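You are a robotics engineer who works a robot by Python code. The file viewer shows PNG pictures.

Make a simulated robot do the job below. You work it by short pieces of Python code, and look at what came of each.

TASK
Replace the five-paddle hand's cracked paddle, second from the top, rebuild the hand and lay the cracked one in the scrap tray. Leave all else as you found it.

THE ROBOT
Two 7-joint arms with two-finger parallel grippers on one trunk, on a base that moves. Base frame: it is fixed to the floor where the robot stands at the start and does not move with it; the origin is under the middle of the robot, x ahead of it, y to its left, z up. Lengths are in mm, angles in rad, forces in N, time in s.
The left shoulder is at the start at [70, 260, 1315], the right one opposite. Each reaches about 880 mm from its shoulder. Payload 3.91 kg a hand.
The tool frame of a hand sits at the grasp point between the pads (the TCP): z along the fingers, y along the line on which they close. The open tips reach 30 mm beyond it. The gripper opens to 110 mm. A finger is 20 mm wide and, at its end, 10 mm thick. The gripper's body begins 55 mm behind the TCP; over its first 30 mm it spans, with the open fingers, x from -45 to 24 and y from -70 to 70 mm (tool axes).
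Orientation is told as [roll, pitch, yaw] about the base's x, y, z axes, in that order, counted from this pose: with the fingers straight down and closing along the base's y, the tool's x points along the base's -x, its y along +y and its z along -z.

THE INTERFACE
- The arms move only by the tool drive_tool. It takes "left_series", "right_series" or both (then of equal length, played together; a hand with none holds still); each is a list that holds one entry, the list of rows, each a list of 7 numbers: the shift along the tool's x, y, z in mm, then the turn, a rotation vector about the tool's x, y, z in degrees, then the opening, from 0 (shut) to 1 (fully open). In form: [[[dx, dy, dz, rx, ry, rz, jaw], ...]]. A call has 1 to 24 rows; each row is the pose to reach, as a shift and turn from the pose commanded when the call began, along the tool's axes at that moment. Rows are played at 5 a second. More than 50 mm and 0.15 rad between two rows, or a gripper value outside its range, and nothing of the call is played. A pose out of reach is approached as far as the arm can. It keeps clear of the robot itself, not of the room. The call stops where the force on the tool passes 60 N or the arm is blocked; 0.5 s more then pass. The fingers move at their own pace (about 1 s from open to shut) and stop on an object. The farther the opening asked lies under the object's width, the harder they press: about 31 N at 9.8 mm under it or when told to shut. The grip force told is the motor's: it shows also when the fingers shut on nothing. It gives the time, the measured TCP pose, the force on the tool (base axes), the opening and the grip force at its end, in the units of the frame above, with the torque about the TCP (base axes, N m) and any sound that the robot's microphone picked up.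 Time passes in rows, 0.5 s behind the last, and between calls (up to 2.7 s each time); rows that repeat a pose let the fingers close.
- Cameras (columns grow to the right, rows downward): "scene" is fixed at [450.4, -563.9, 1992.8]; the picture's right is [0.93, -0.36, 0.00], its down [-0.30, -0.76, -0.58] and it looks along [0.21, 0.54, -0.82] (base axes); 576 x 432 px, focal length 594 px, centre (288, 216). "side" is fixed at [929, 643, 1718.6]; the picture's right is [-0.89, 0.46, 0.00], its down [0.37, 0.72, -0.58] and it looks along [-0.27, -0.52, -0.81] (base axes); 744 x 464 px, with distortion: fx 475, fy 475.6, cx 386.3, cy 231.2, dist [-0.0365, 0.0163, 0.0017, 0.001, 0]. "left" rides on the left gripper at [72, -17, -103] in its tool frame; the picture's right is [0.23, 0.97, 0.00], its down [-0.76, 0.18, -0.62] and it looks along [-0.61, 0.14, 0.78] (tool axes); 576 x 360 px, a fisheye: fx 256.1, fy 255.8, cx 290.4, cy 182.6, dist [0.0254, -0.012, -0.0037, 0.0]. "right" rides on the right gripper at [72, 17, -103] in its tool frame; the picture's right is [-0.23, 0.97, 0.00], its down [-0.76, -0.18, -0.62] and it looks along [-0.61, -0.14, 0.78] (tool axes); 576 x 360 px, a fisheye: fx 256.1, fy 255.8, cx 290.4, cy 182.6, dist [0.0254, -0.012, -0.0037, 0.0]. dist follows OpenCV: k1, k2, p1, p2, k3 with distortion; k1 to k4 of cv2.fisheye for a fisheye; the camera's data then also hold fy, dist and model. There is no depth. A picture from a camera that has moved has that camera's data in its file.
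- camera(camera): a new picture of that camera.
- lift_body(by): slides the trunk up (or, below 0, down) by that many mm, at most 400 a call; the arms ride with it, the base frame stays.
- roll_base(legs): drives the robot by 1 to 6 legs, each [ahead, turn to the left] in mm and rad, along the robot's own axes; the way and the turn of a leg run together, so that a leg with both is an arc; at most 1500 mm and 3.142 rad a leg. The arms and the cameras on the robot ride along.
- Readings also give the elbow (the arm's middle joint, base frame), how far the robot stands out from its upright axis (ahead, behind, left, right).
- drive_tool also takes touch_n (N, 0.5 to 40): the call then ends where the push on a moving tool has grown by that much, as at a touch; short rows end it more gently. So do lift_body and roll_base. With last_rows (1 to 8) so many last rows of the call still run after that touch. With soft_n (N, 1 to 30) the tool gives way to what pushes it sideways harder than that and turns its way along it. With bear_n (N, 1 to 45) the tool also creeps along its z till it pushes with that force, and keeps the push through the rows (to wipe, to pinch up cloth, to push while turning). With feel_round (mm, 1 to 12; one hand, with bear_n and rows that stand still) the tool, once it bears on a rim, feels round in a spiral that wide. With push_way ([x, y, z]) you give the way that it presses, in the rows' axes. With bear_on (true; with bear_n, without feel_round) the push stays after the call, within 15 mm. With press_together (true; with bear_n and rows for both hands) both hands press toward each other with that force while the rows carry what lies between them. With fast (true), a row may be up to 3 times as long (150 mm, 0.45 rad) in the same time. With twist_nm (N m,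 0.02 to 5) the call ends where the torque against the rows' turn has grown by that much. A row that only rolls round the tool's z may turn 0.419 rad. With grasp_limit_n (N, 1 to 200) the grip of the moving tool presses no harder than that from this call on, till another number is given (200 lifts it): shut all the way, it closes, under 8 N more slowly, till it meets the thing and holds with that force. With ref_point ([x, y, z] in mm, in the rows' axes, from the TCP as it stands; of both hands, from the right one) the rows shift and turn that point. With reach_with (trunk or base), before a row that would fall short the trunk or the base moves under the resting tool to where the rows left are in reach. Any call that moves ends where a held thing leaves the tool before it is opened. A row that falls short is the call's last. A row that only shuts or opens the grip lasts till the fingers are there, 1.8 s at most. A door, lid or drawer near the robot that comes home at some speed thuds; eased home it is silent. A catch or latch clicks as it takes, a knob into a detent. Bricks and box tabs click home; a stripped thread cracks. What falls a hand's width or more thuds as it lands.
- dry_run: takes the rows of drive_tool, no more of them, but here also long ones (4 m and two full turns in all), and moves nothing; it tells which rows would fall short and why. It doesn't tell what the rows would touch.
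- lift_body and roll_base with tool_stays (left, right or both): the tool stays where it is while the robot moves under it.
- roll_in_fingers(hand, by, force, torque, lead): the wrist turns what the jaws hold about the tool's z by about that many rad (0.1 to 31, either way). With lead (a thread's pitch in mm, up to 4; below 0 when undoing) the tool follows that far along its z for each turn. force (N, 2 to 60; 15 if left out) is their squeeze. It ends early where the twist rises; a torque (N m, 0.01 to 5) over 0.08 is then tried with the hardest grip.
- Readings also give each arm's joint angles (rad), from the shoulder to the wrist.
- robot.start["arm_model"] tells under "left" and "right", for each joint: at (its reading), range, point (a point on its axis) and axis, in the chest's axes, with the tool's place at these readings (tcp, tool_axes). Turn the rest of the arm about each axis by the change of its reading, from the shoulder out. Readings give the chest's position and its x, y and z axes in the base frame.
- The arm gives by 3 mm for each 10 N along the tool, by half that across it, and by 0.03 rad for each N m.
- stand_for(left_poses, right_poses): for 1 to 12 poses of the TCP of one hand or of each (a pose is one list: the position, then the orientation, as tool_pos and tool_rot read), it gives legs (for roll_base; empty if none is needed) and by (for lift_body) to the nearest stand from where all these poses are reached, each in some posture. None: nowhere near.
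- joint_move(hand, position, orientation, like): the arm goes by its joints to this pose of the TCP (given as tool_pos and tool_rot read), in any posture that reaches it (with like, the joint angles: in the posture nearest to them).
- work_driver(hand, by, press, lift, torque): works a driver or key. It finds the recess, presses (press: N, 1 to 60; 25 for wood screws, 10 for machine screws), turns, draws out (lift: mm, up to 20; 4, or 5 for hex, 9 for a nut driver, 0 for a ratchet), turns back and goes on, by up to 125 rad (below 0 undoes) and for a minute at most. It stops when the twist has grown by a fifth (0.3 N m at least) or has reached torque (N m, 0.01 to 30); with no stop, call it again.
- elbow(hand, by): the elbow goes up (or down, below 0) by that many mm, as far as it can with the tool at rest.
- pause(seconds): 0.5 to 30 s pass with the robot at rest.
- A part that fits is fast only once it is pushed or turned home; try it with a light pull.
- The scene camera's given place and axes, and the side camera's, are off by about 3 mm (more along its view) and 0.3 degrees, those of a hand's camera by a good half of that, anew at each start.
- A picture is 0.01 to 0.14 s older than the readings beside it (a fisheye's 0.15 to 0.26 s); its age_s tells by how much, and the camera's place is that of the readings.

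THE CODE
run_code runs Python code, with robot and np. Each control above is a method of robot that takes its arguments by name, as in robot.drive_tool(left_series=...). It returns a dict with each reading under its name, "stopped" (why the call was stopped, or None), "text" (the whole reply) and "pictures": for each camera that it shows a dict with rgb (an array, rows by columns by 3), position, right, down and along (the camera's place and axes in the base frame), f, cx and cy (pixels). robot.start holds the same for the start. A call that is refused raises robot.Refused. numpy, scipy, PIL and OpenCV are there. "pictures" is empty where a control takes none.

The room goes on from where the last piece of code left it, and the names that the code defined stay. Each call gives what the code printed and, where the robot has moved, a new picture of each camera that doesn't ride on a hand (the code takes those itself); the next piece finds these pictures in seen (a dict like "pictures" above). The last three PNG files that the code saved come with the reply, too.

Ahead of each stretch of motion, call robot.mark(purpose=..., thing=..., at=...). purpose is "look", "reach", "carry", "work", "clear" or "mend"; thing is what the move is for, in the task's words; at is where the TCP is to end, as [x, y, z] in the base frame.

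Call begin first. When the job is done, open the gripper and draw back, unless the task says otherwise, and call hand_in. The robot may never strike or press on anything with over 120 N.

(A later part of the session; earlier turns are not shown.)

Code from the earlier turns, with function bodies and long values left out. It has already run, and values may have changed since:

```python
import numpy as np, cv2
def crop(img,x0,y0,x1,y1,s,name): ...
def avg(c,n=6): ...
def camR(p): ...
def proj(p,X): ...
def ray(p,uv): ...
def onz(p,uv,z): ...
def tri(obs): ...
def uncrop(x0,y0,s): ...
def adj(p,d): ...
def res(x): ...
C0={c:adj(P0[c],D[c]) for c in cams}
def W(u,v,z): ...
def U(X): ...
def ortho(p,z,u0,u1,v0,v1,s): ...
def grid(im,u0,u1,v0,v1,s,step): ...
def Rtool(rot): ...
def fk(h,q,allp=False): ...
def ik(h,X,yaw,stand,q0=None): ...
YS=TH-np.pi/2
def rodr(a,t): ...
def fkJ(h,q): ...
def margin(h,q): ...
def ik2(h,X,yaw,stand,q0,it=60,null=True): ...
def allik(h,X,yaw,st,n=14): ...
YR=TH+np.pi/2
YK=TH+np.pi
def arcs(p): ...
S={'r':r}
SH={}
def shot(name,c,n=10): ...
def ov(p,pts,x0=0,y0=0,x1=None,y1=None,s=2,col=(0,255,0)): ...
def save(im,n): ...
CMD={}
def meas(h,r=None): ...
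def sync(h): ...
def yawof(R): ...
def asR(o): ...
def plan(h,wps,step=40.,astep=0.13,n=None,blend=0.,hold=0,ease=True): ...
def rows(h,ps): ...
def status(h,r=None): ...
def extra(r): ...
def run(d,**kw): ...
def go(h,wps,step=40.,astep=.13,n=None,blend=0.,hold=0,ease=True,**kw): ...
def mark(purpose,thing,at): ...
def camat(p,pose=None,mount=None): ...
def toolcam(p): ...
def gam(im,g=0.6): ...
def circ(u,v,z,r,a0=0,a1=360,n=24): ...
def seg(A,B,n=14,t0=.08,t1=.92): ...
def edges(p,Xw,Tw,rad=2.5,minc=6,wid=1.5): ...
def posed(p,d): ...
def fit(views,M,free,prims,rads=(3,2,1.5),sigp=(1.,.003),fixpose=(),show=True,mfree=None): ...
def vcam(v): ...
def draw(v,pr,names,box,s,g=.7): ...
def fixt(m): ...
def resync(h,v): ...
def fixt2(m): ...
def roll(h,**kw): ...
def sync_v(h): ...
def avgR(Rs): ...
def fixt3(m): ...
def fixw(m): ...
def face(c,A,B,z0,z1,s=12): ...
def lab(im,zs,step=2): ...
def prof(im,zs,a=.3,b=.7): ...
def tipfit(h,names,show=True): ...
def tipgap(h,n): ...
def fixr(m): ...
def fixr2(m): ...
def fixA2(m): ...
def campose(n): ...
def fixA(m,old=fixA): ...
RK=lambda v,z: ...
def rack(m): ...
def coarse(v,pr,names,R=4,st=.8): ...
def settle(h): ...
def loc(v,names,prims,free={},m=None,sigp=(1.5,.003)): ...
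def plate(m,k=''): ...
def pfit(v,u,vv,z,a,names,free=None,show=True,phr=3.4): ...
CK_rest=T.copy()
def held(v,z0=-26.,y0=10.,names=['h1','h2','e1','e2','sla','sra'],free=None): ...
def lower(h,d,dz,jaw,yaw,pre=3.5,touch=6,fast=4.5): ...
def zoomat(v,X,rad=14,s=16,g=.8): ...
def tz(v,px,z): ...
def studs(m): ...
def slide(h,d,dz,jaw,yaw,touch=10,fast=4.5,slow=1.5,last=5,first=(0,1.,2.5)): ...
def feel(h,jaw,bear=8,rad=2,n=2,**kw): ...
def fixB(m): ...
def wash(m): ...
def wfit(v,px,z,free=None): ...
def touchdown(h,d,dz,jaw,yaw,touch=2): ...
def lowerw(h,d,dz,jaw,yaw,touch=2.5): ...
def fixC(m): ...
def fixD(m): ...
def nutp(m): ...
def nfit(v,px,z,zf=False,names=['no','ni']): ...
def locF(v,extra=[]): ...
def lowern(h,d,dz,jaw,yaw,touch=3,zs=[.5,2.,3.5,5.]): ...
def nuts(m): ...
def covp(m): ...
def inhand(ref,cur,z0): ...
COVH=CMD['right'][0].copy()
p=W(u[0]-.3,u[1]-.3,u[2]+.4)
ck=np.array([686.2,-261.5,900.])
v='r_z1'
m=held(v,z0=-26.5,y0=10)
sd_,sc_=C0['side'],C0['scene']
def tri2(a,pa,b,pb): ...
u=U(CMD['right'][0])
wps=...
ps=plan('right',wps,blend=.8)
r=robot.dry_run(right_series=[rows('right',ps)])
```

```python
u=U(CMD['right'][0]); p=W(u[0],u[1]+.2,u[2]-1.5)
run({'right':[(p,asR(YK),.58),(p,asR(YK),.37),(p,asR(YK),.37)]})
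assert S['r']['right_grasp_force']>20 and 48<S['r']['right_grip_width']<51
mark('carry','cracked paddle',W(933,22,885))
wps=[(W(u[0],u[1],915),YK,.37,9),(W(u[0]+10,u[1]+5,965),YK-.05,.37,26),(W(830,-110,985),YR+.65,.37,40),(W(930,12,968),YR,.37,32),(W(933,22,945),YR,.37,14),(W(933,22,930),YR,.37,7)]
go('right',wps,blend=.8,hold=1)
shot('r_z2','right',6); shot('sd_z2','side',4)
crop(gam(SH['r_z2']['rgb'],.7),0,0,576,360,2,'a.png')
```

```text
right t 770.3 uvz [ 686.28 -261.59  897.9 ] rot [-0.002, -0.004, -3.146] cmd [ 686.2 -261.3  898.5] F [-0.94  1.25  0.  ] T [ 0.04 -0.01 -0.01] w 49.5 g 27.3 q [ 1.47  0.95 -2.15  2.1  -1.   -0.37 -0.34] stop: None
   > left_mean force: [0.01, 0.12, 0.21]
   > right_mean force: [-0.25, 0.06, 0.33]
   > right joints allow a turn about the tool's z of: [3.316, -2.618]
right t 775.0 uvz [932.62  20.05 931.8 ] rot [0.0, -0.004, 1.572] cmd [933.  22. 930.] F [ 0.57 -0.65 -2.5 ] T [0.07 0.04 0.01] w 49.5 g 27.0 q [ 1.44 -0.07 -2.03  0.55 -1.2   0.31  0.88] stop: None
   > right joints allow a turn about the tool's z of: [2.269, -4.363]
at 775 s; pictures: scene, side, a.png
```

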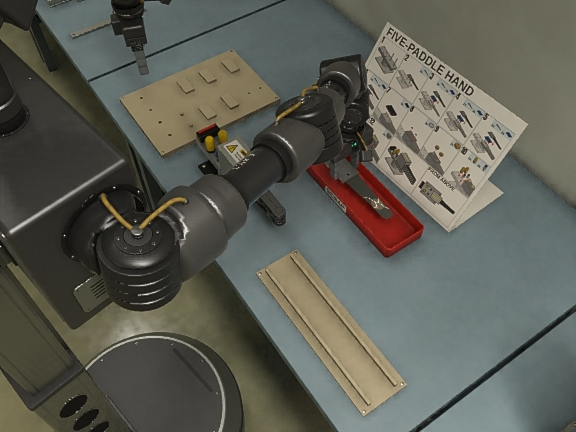

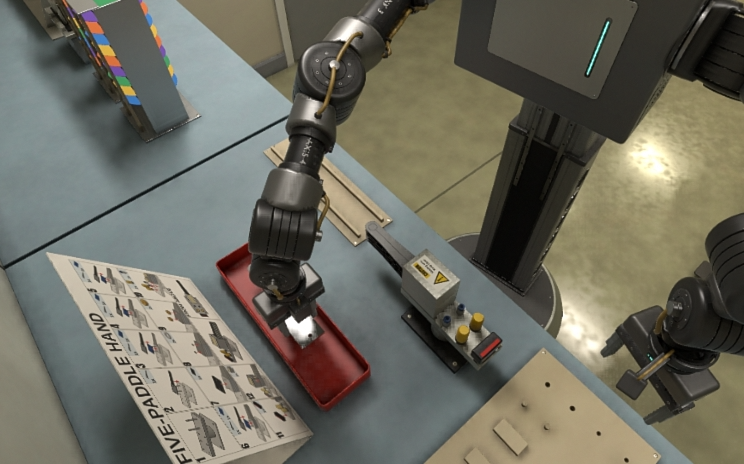

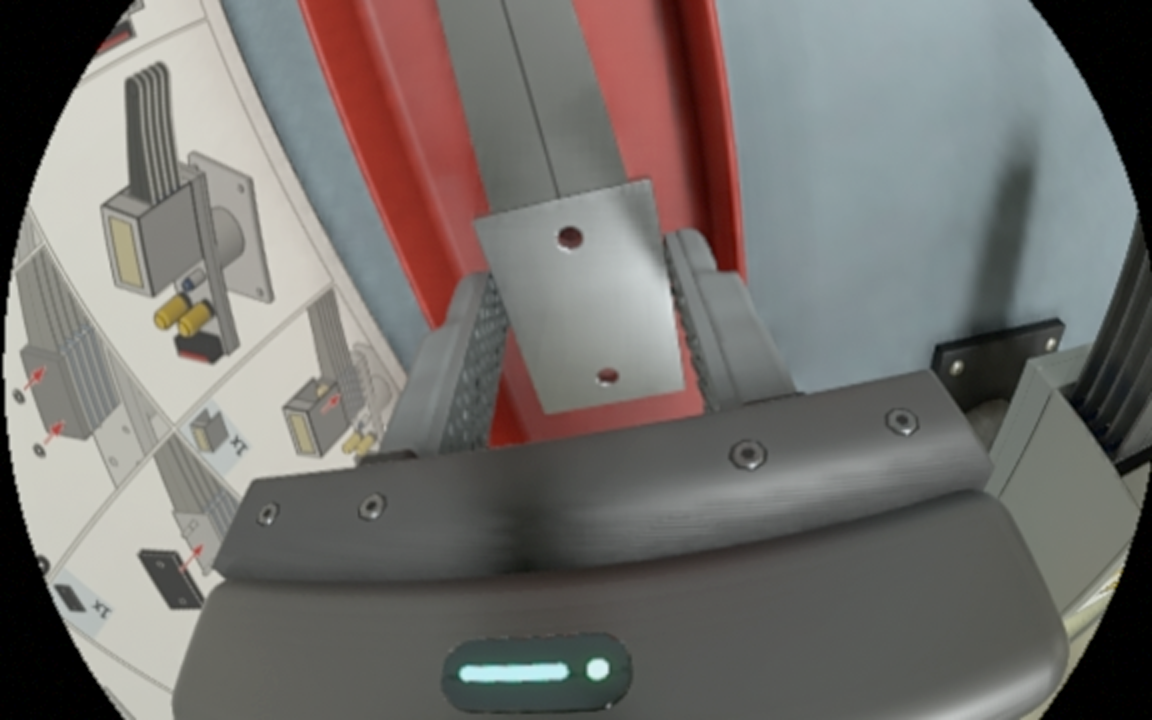

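```python
c=camat(SH['r_z2'])
a=[U(onz(c,(x/2,y/2),889)) for x,y in [(297,0),(357,160),(430,328),(716,0),(738,160),(746,280)]]; print(np.array(a))
T=U(meas('right')[0]); off=np.mean([x[0] for x in a])-T[0]; print(off)
assert abs(off)<5
u=U(CMD['right'][0]); x,y=u[0]+off,u[1]; z0=T[2]
zs=[3,8,13,18,23,28,33,37,40,42,43.5,45,46.5,48,49.5,51]
r=run({'right':[(W(x,y,u[2]-z),asR(YR),.37) for z in zs]},touch_n=3)
if r['stopped']: CMD['right']=(W(x,y,u[2]+U(meas('right')[0])[2]-z0),CMD['right'][1])
shot('r_z3','right',6)
crop(gam(SH['r_z3']['rgb'],.7),0,0,576,360,2,'a.png')
```

```text
[[990.78 -84.27 889.  ]
 [990.57 -30.55 889.  ]
 [990.9   33.68 889.  ]
 [880.05 -50.59 889.  ]
 [880.05  -3.13 889.  ]
 [880.42  38.87 889.  ]]
2.8442539639463575
right t 778.5 uvz [936.85  22.35 885.5 ] rot [0.0, -0.004, 1.574] cmd [935.84  22.   879.  ] F [ 1.11 -1.39 -1.9 ] T [ 0.01 -0.01  0.01] w 49.5 g 26.4 q [ 1.33 -0.19 -2.4   0.34 -0.99  0.61  0.99] stop: stopped in row 15 (right hand): the force on the tool changed by as much as was asked; the commanded pose now lies on the row's line, as far along as the tool got
   > right joints allow a turn about the tool's z of: [1.92, -4.189]
   > stopped in row 15 (right hand): the force on the tool changed by as much as was asked; the commanded pose now lies on the row's line, as far along as the tool got
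at 778 s; pictures: scene, side, a.png
```

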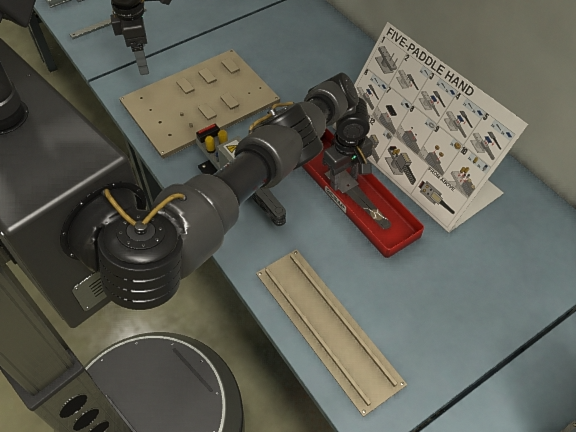

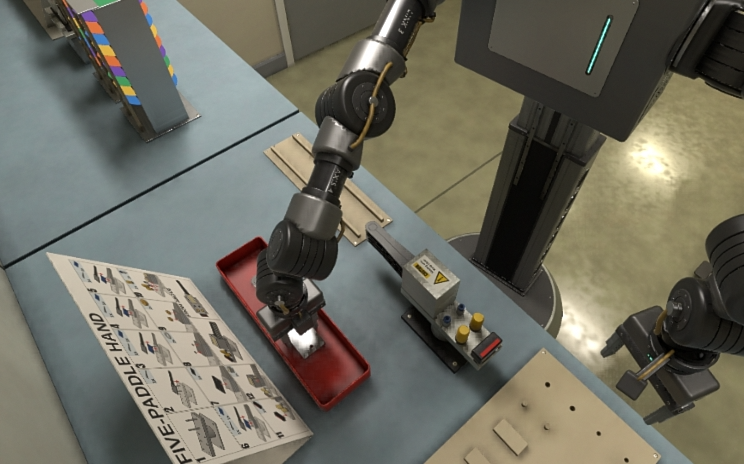

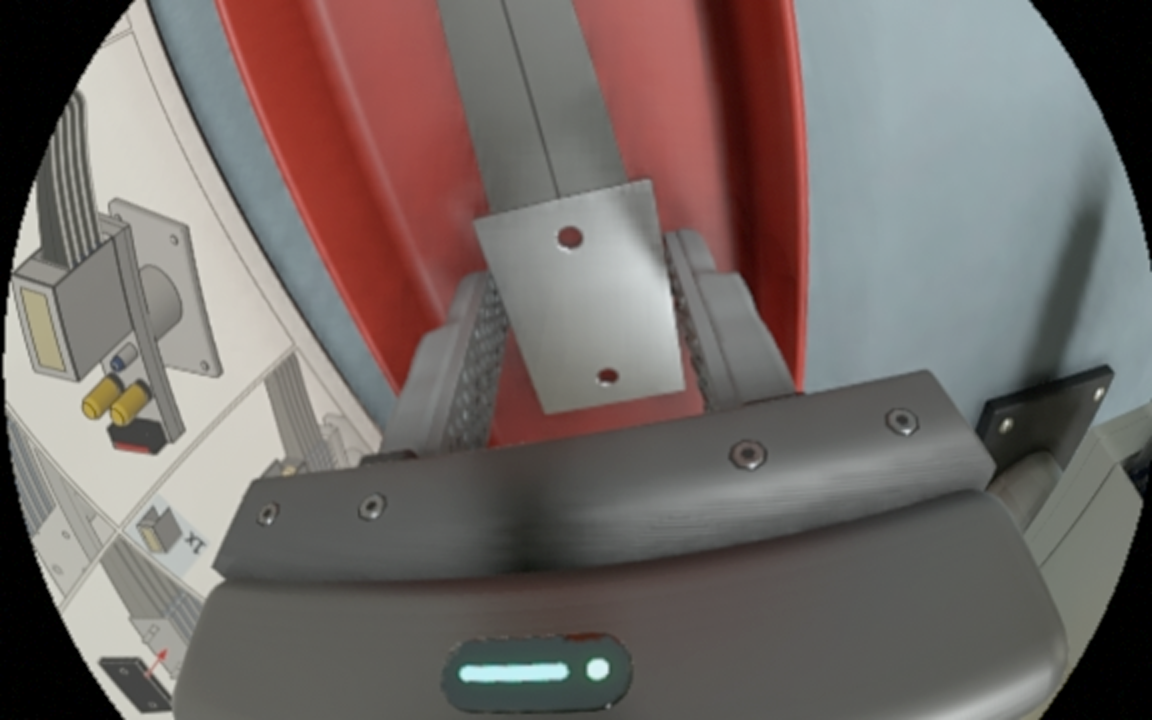

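```python
T,R=CMD['right']; u=U(T)
mark('clear','cracked paddle',W(720,-300,1090))
run({'right':[(T,R,.5)]*2})
go('right',[(W(u[0],u[1],900),YR,.5,7),(W(u[0],u[1],945),YR,.5,18),(W(u[0]-25,u[1]-25,1030),YR,.6,32),(W(720,-300,1090),YR,.9,40)],blend=.8,hold=1)
shot('sc_end','scene',8); shot('sd_end','side',8); shot('r_end','right',4)
crop(gam(SH['sc_end']['rgb'],.8),90,0,560,432,3,'a.png')
crop(gam(SH['sd_end']['rgb'],.8),0,110,700,464,2.4,'b.png')
print([k for k in robot.start['pictures']])
st=robot.start['pictures']
save(np.hstack([cv2.resize(gam(x,.8),None,fx=1.6,fy=1.6,interpolation=cv2.INTER_CUBIC) for x in (st['scene']['rgb'],SH['sc_end']['rgb'])]),'c.png')
```

```text
right t 779.2 uvz [935.6   20.08 884.6 ] rot [0.0, -0.004, 1.572] cmd [935.84  22.   883.7 ] F [-0.39  0.09  0.4 ] T [-0.01  0.01 -0.05] w 54.4 g 0.1 q [ 1.33 -0.19 -2.4   0.35 -0.99  0.6   0.99] stop: None
   > left_mean force: [-0.72, 0.3, -0.02]
   > right_mean force: [-0.25, -0.14, -0.56]
   > right joints allow a turn about the tool's z of: [1.92, -4.189]
right t 783.7 uvz [ 716.69 -301.56 1089.6 ] rot [-0.003, -0.002, 1.568] cmd [ 720. -300. 1090.] F [ 1.28  0.21 -0.6 ] T [-0.02  0.    0.03] w 101.5 g 0.0 q [ 2.03  1.11 -2.1   2.25 -1.36  0.08  1.27] stop: None
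   > right joints allow a turn about the tool's z of: [1.745, -4.189]
['scene', 'right', 'left', 'side']
at 784 s; pictures: scene, side, a.png, b.png, c.png
```

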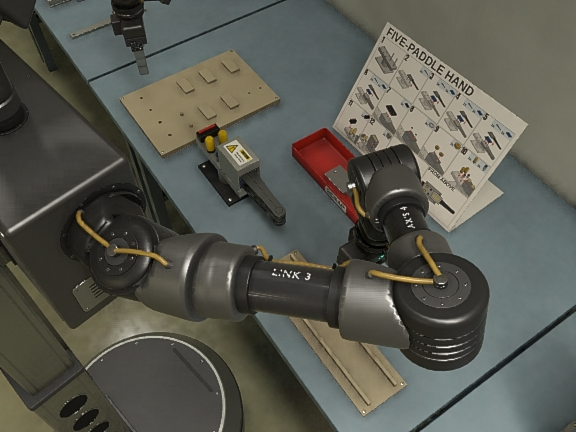

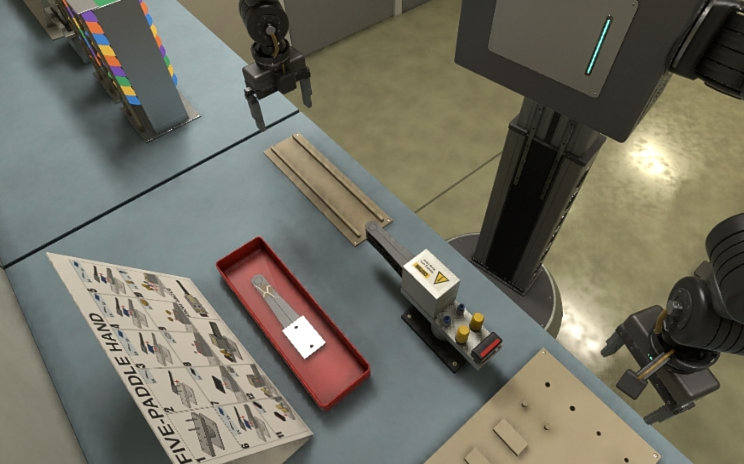

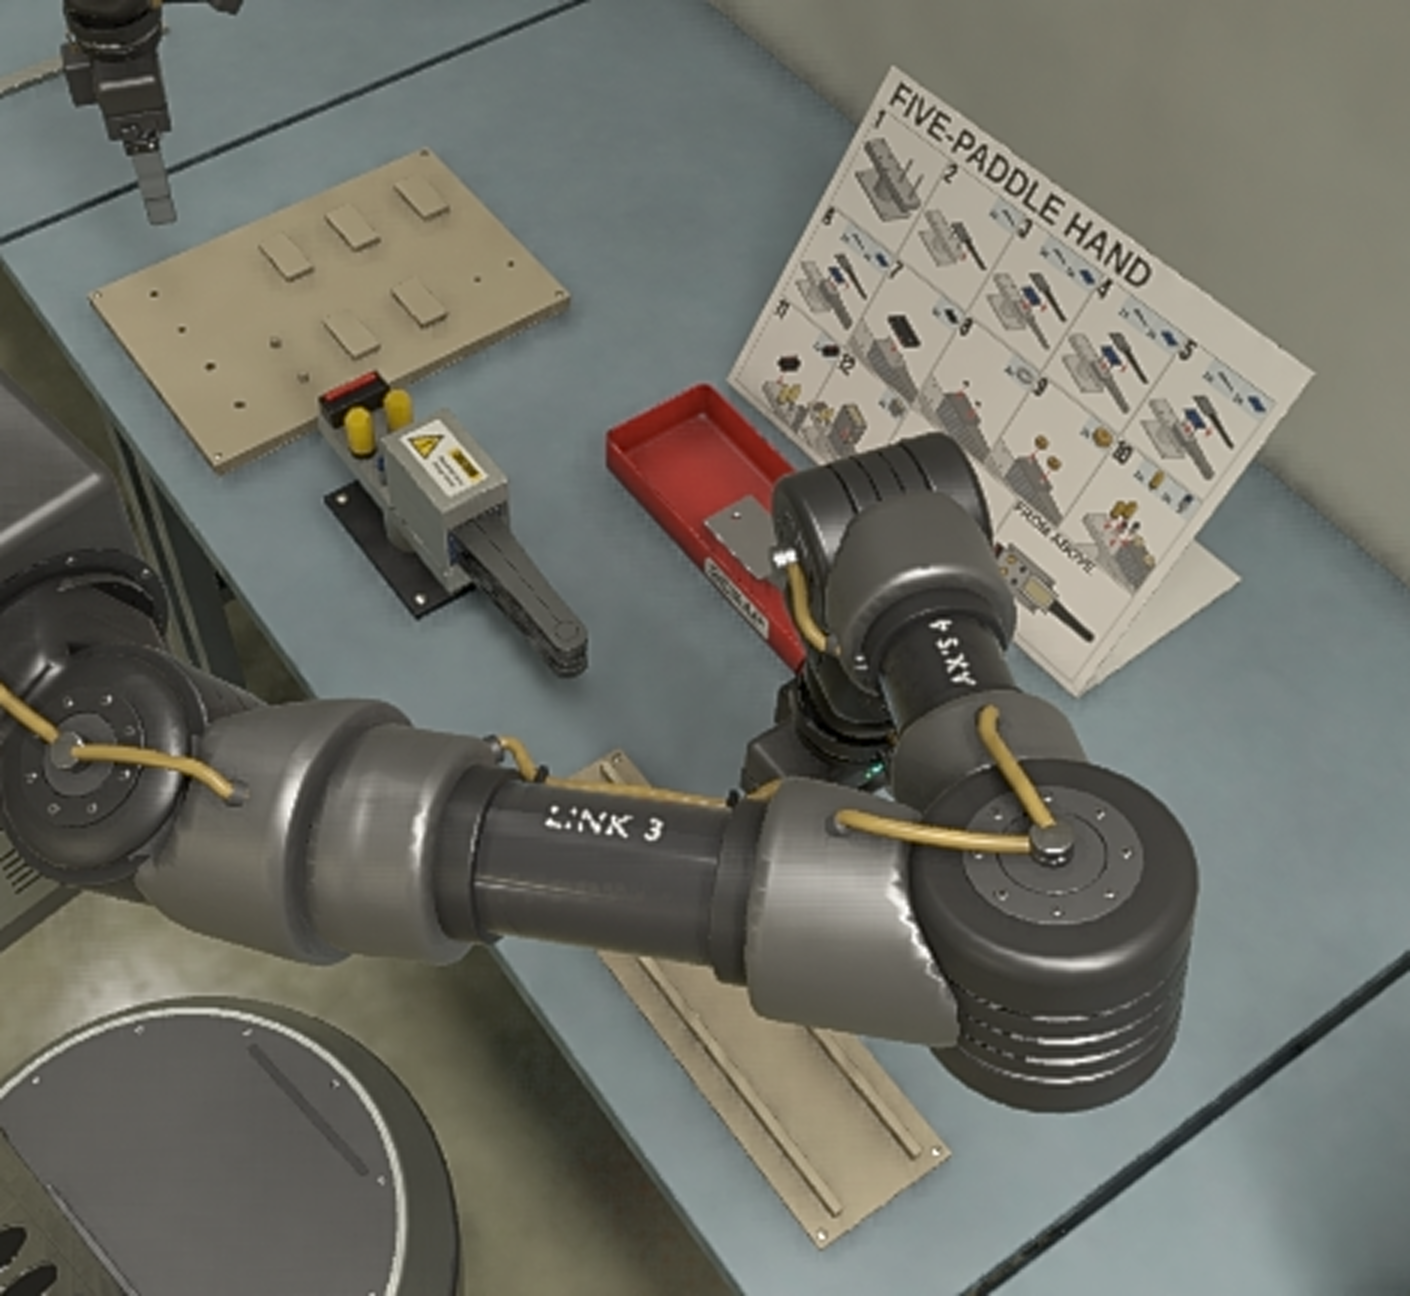

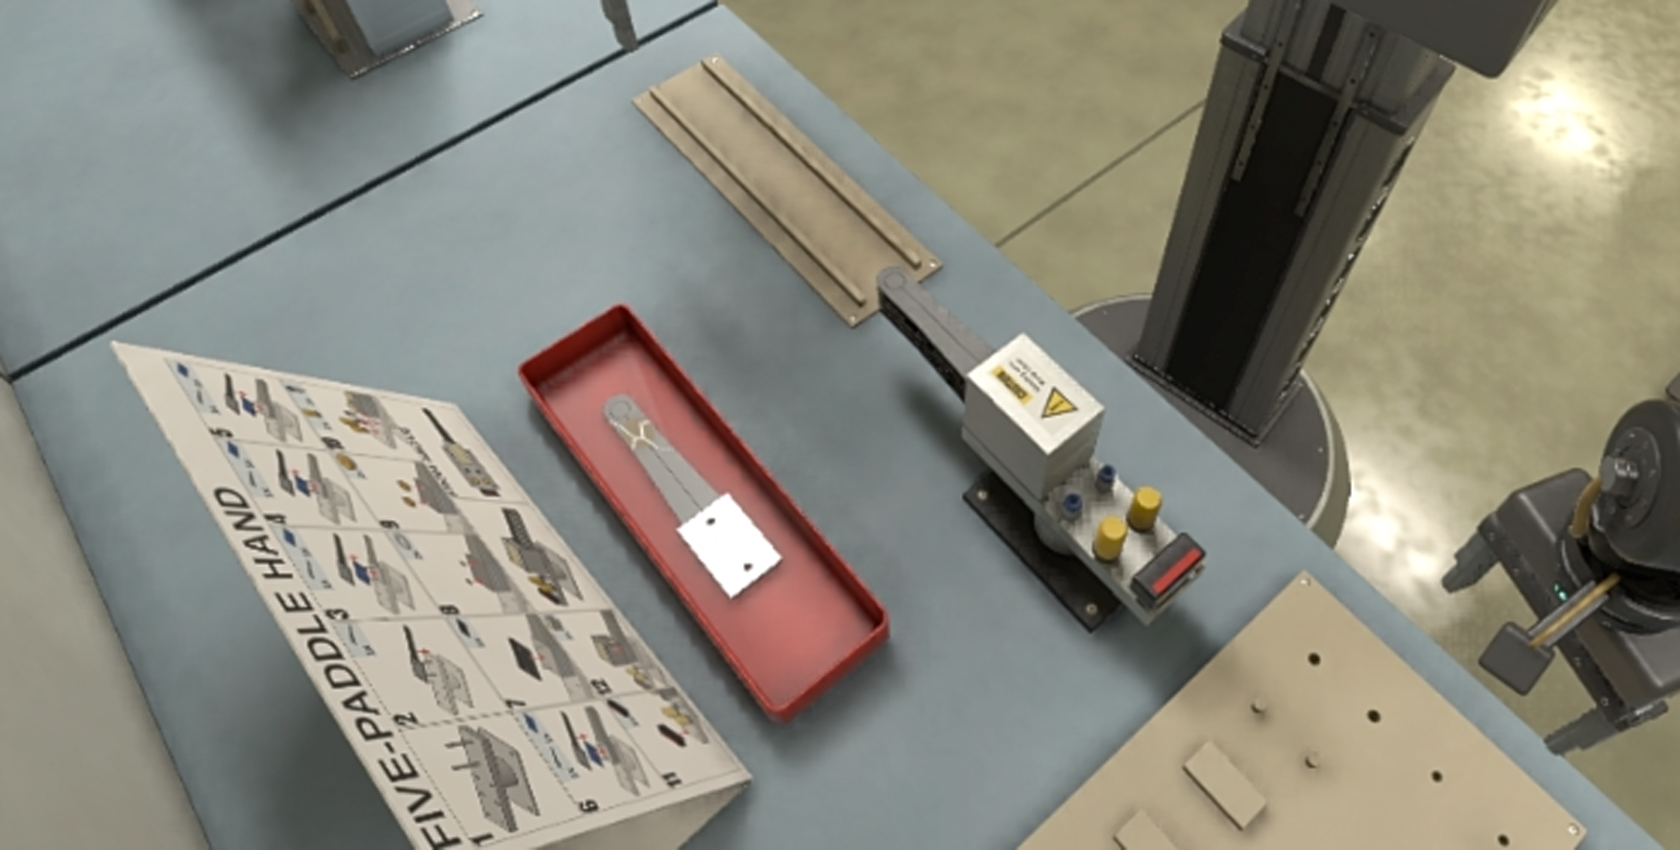

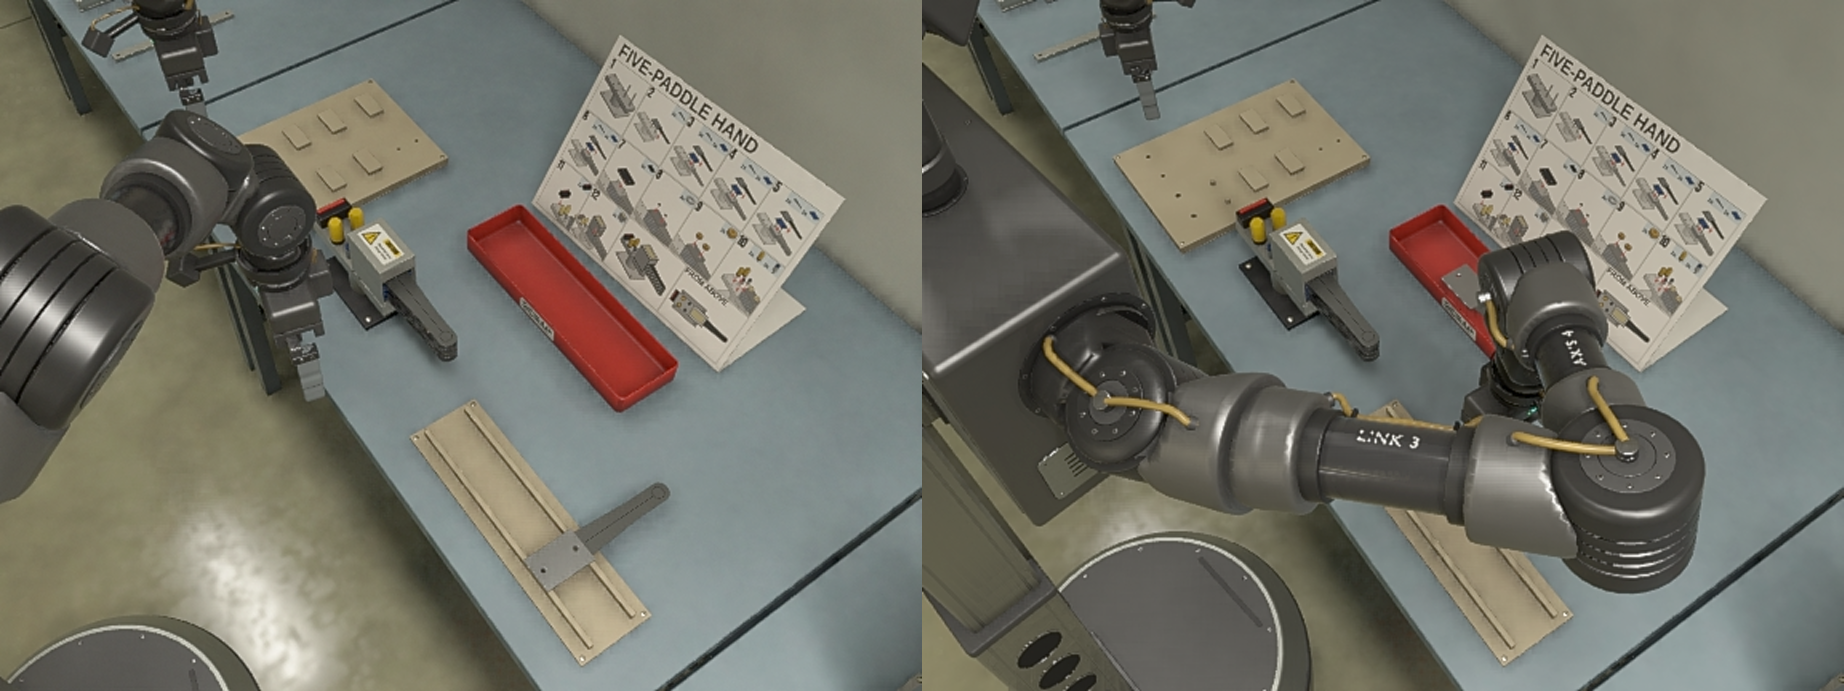

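Request:
hand_in()

```text
Handed in.
```

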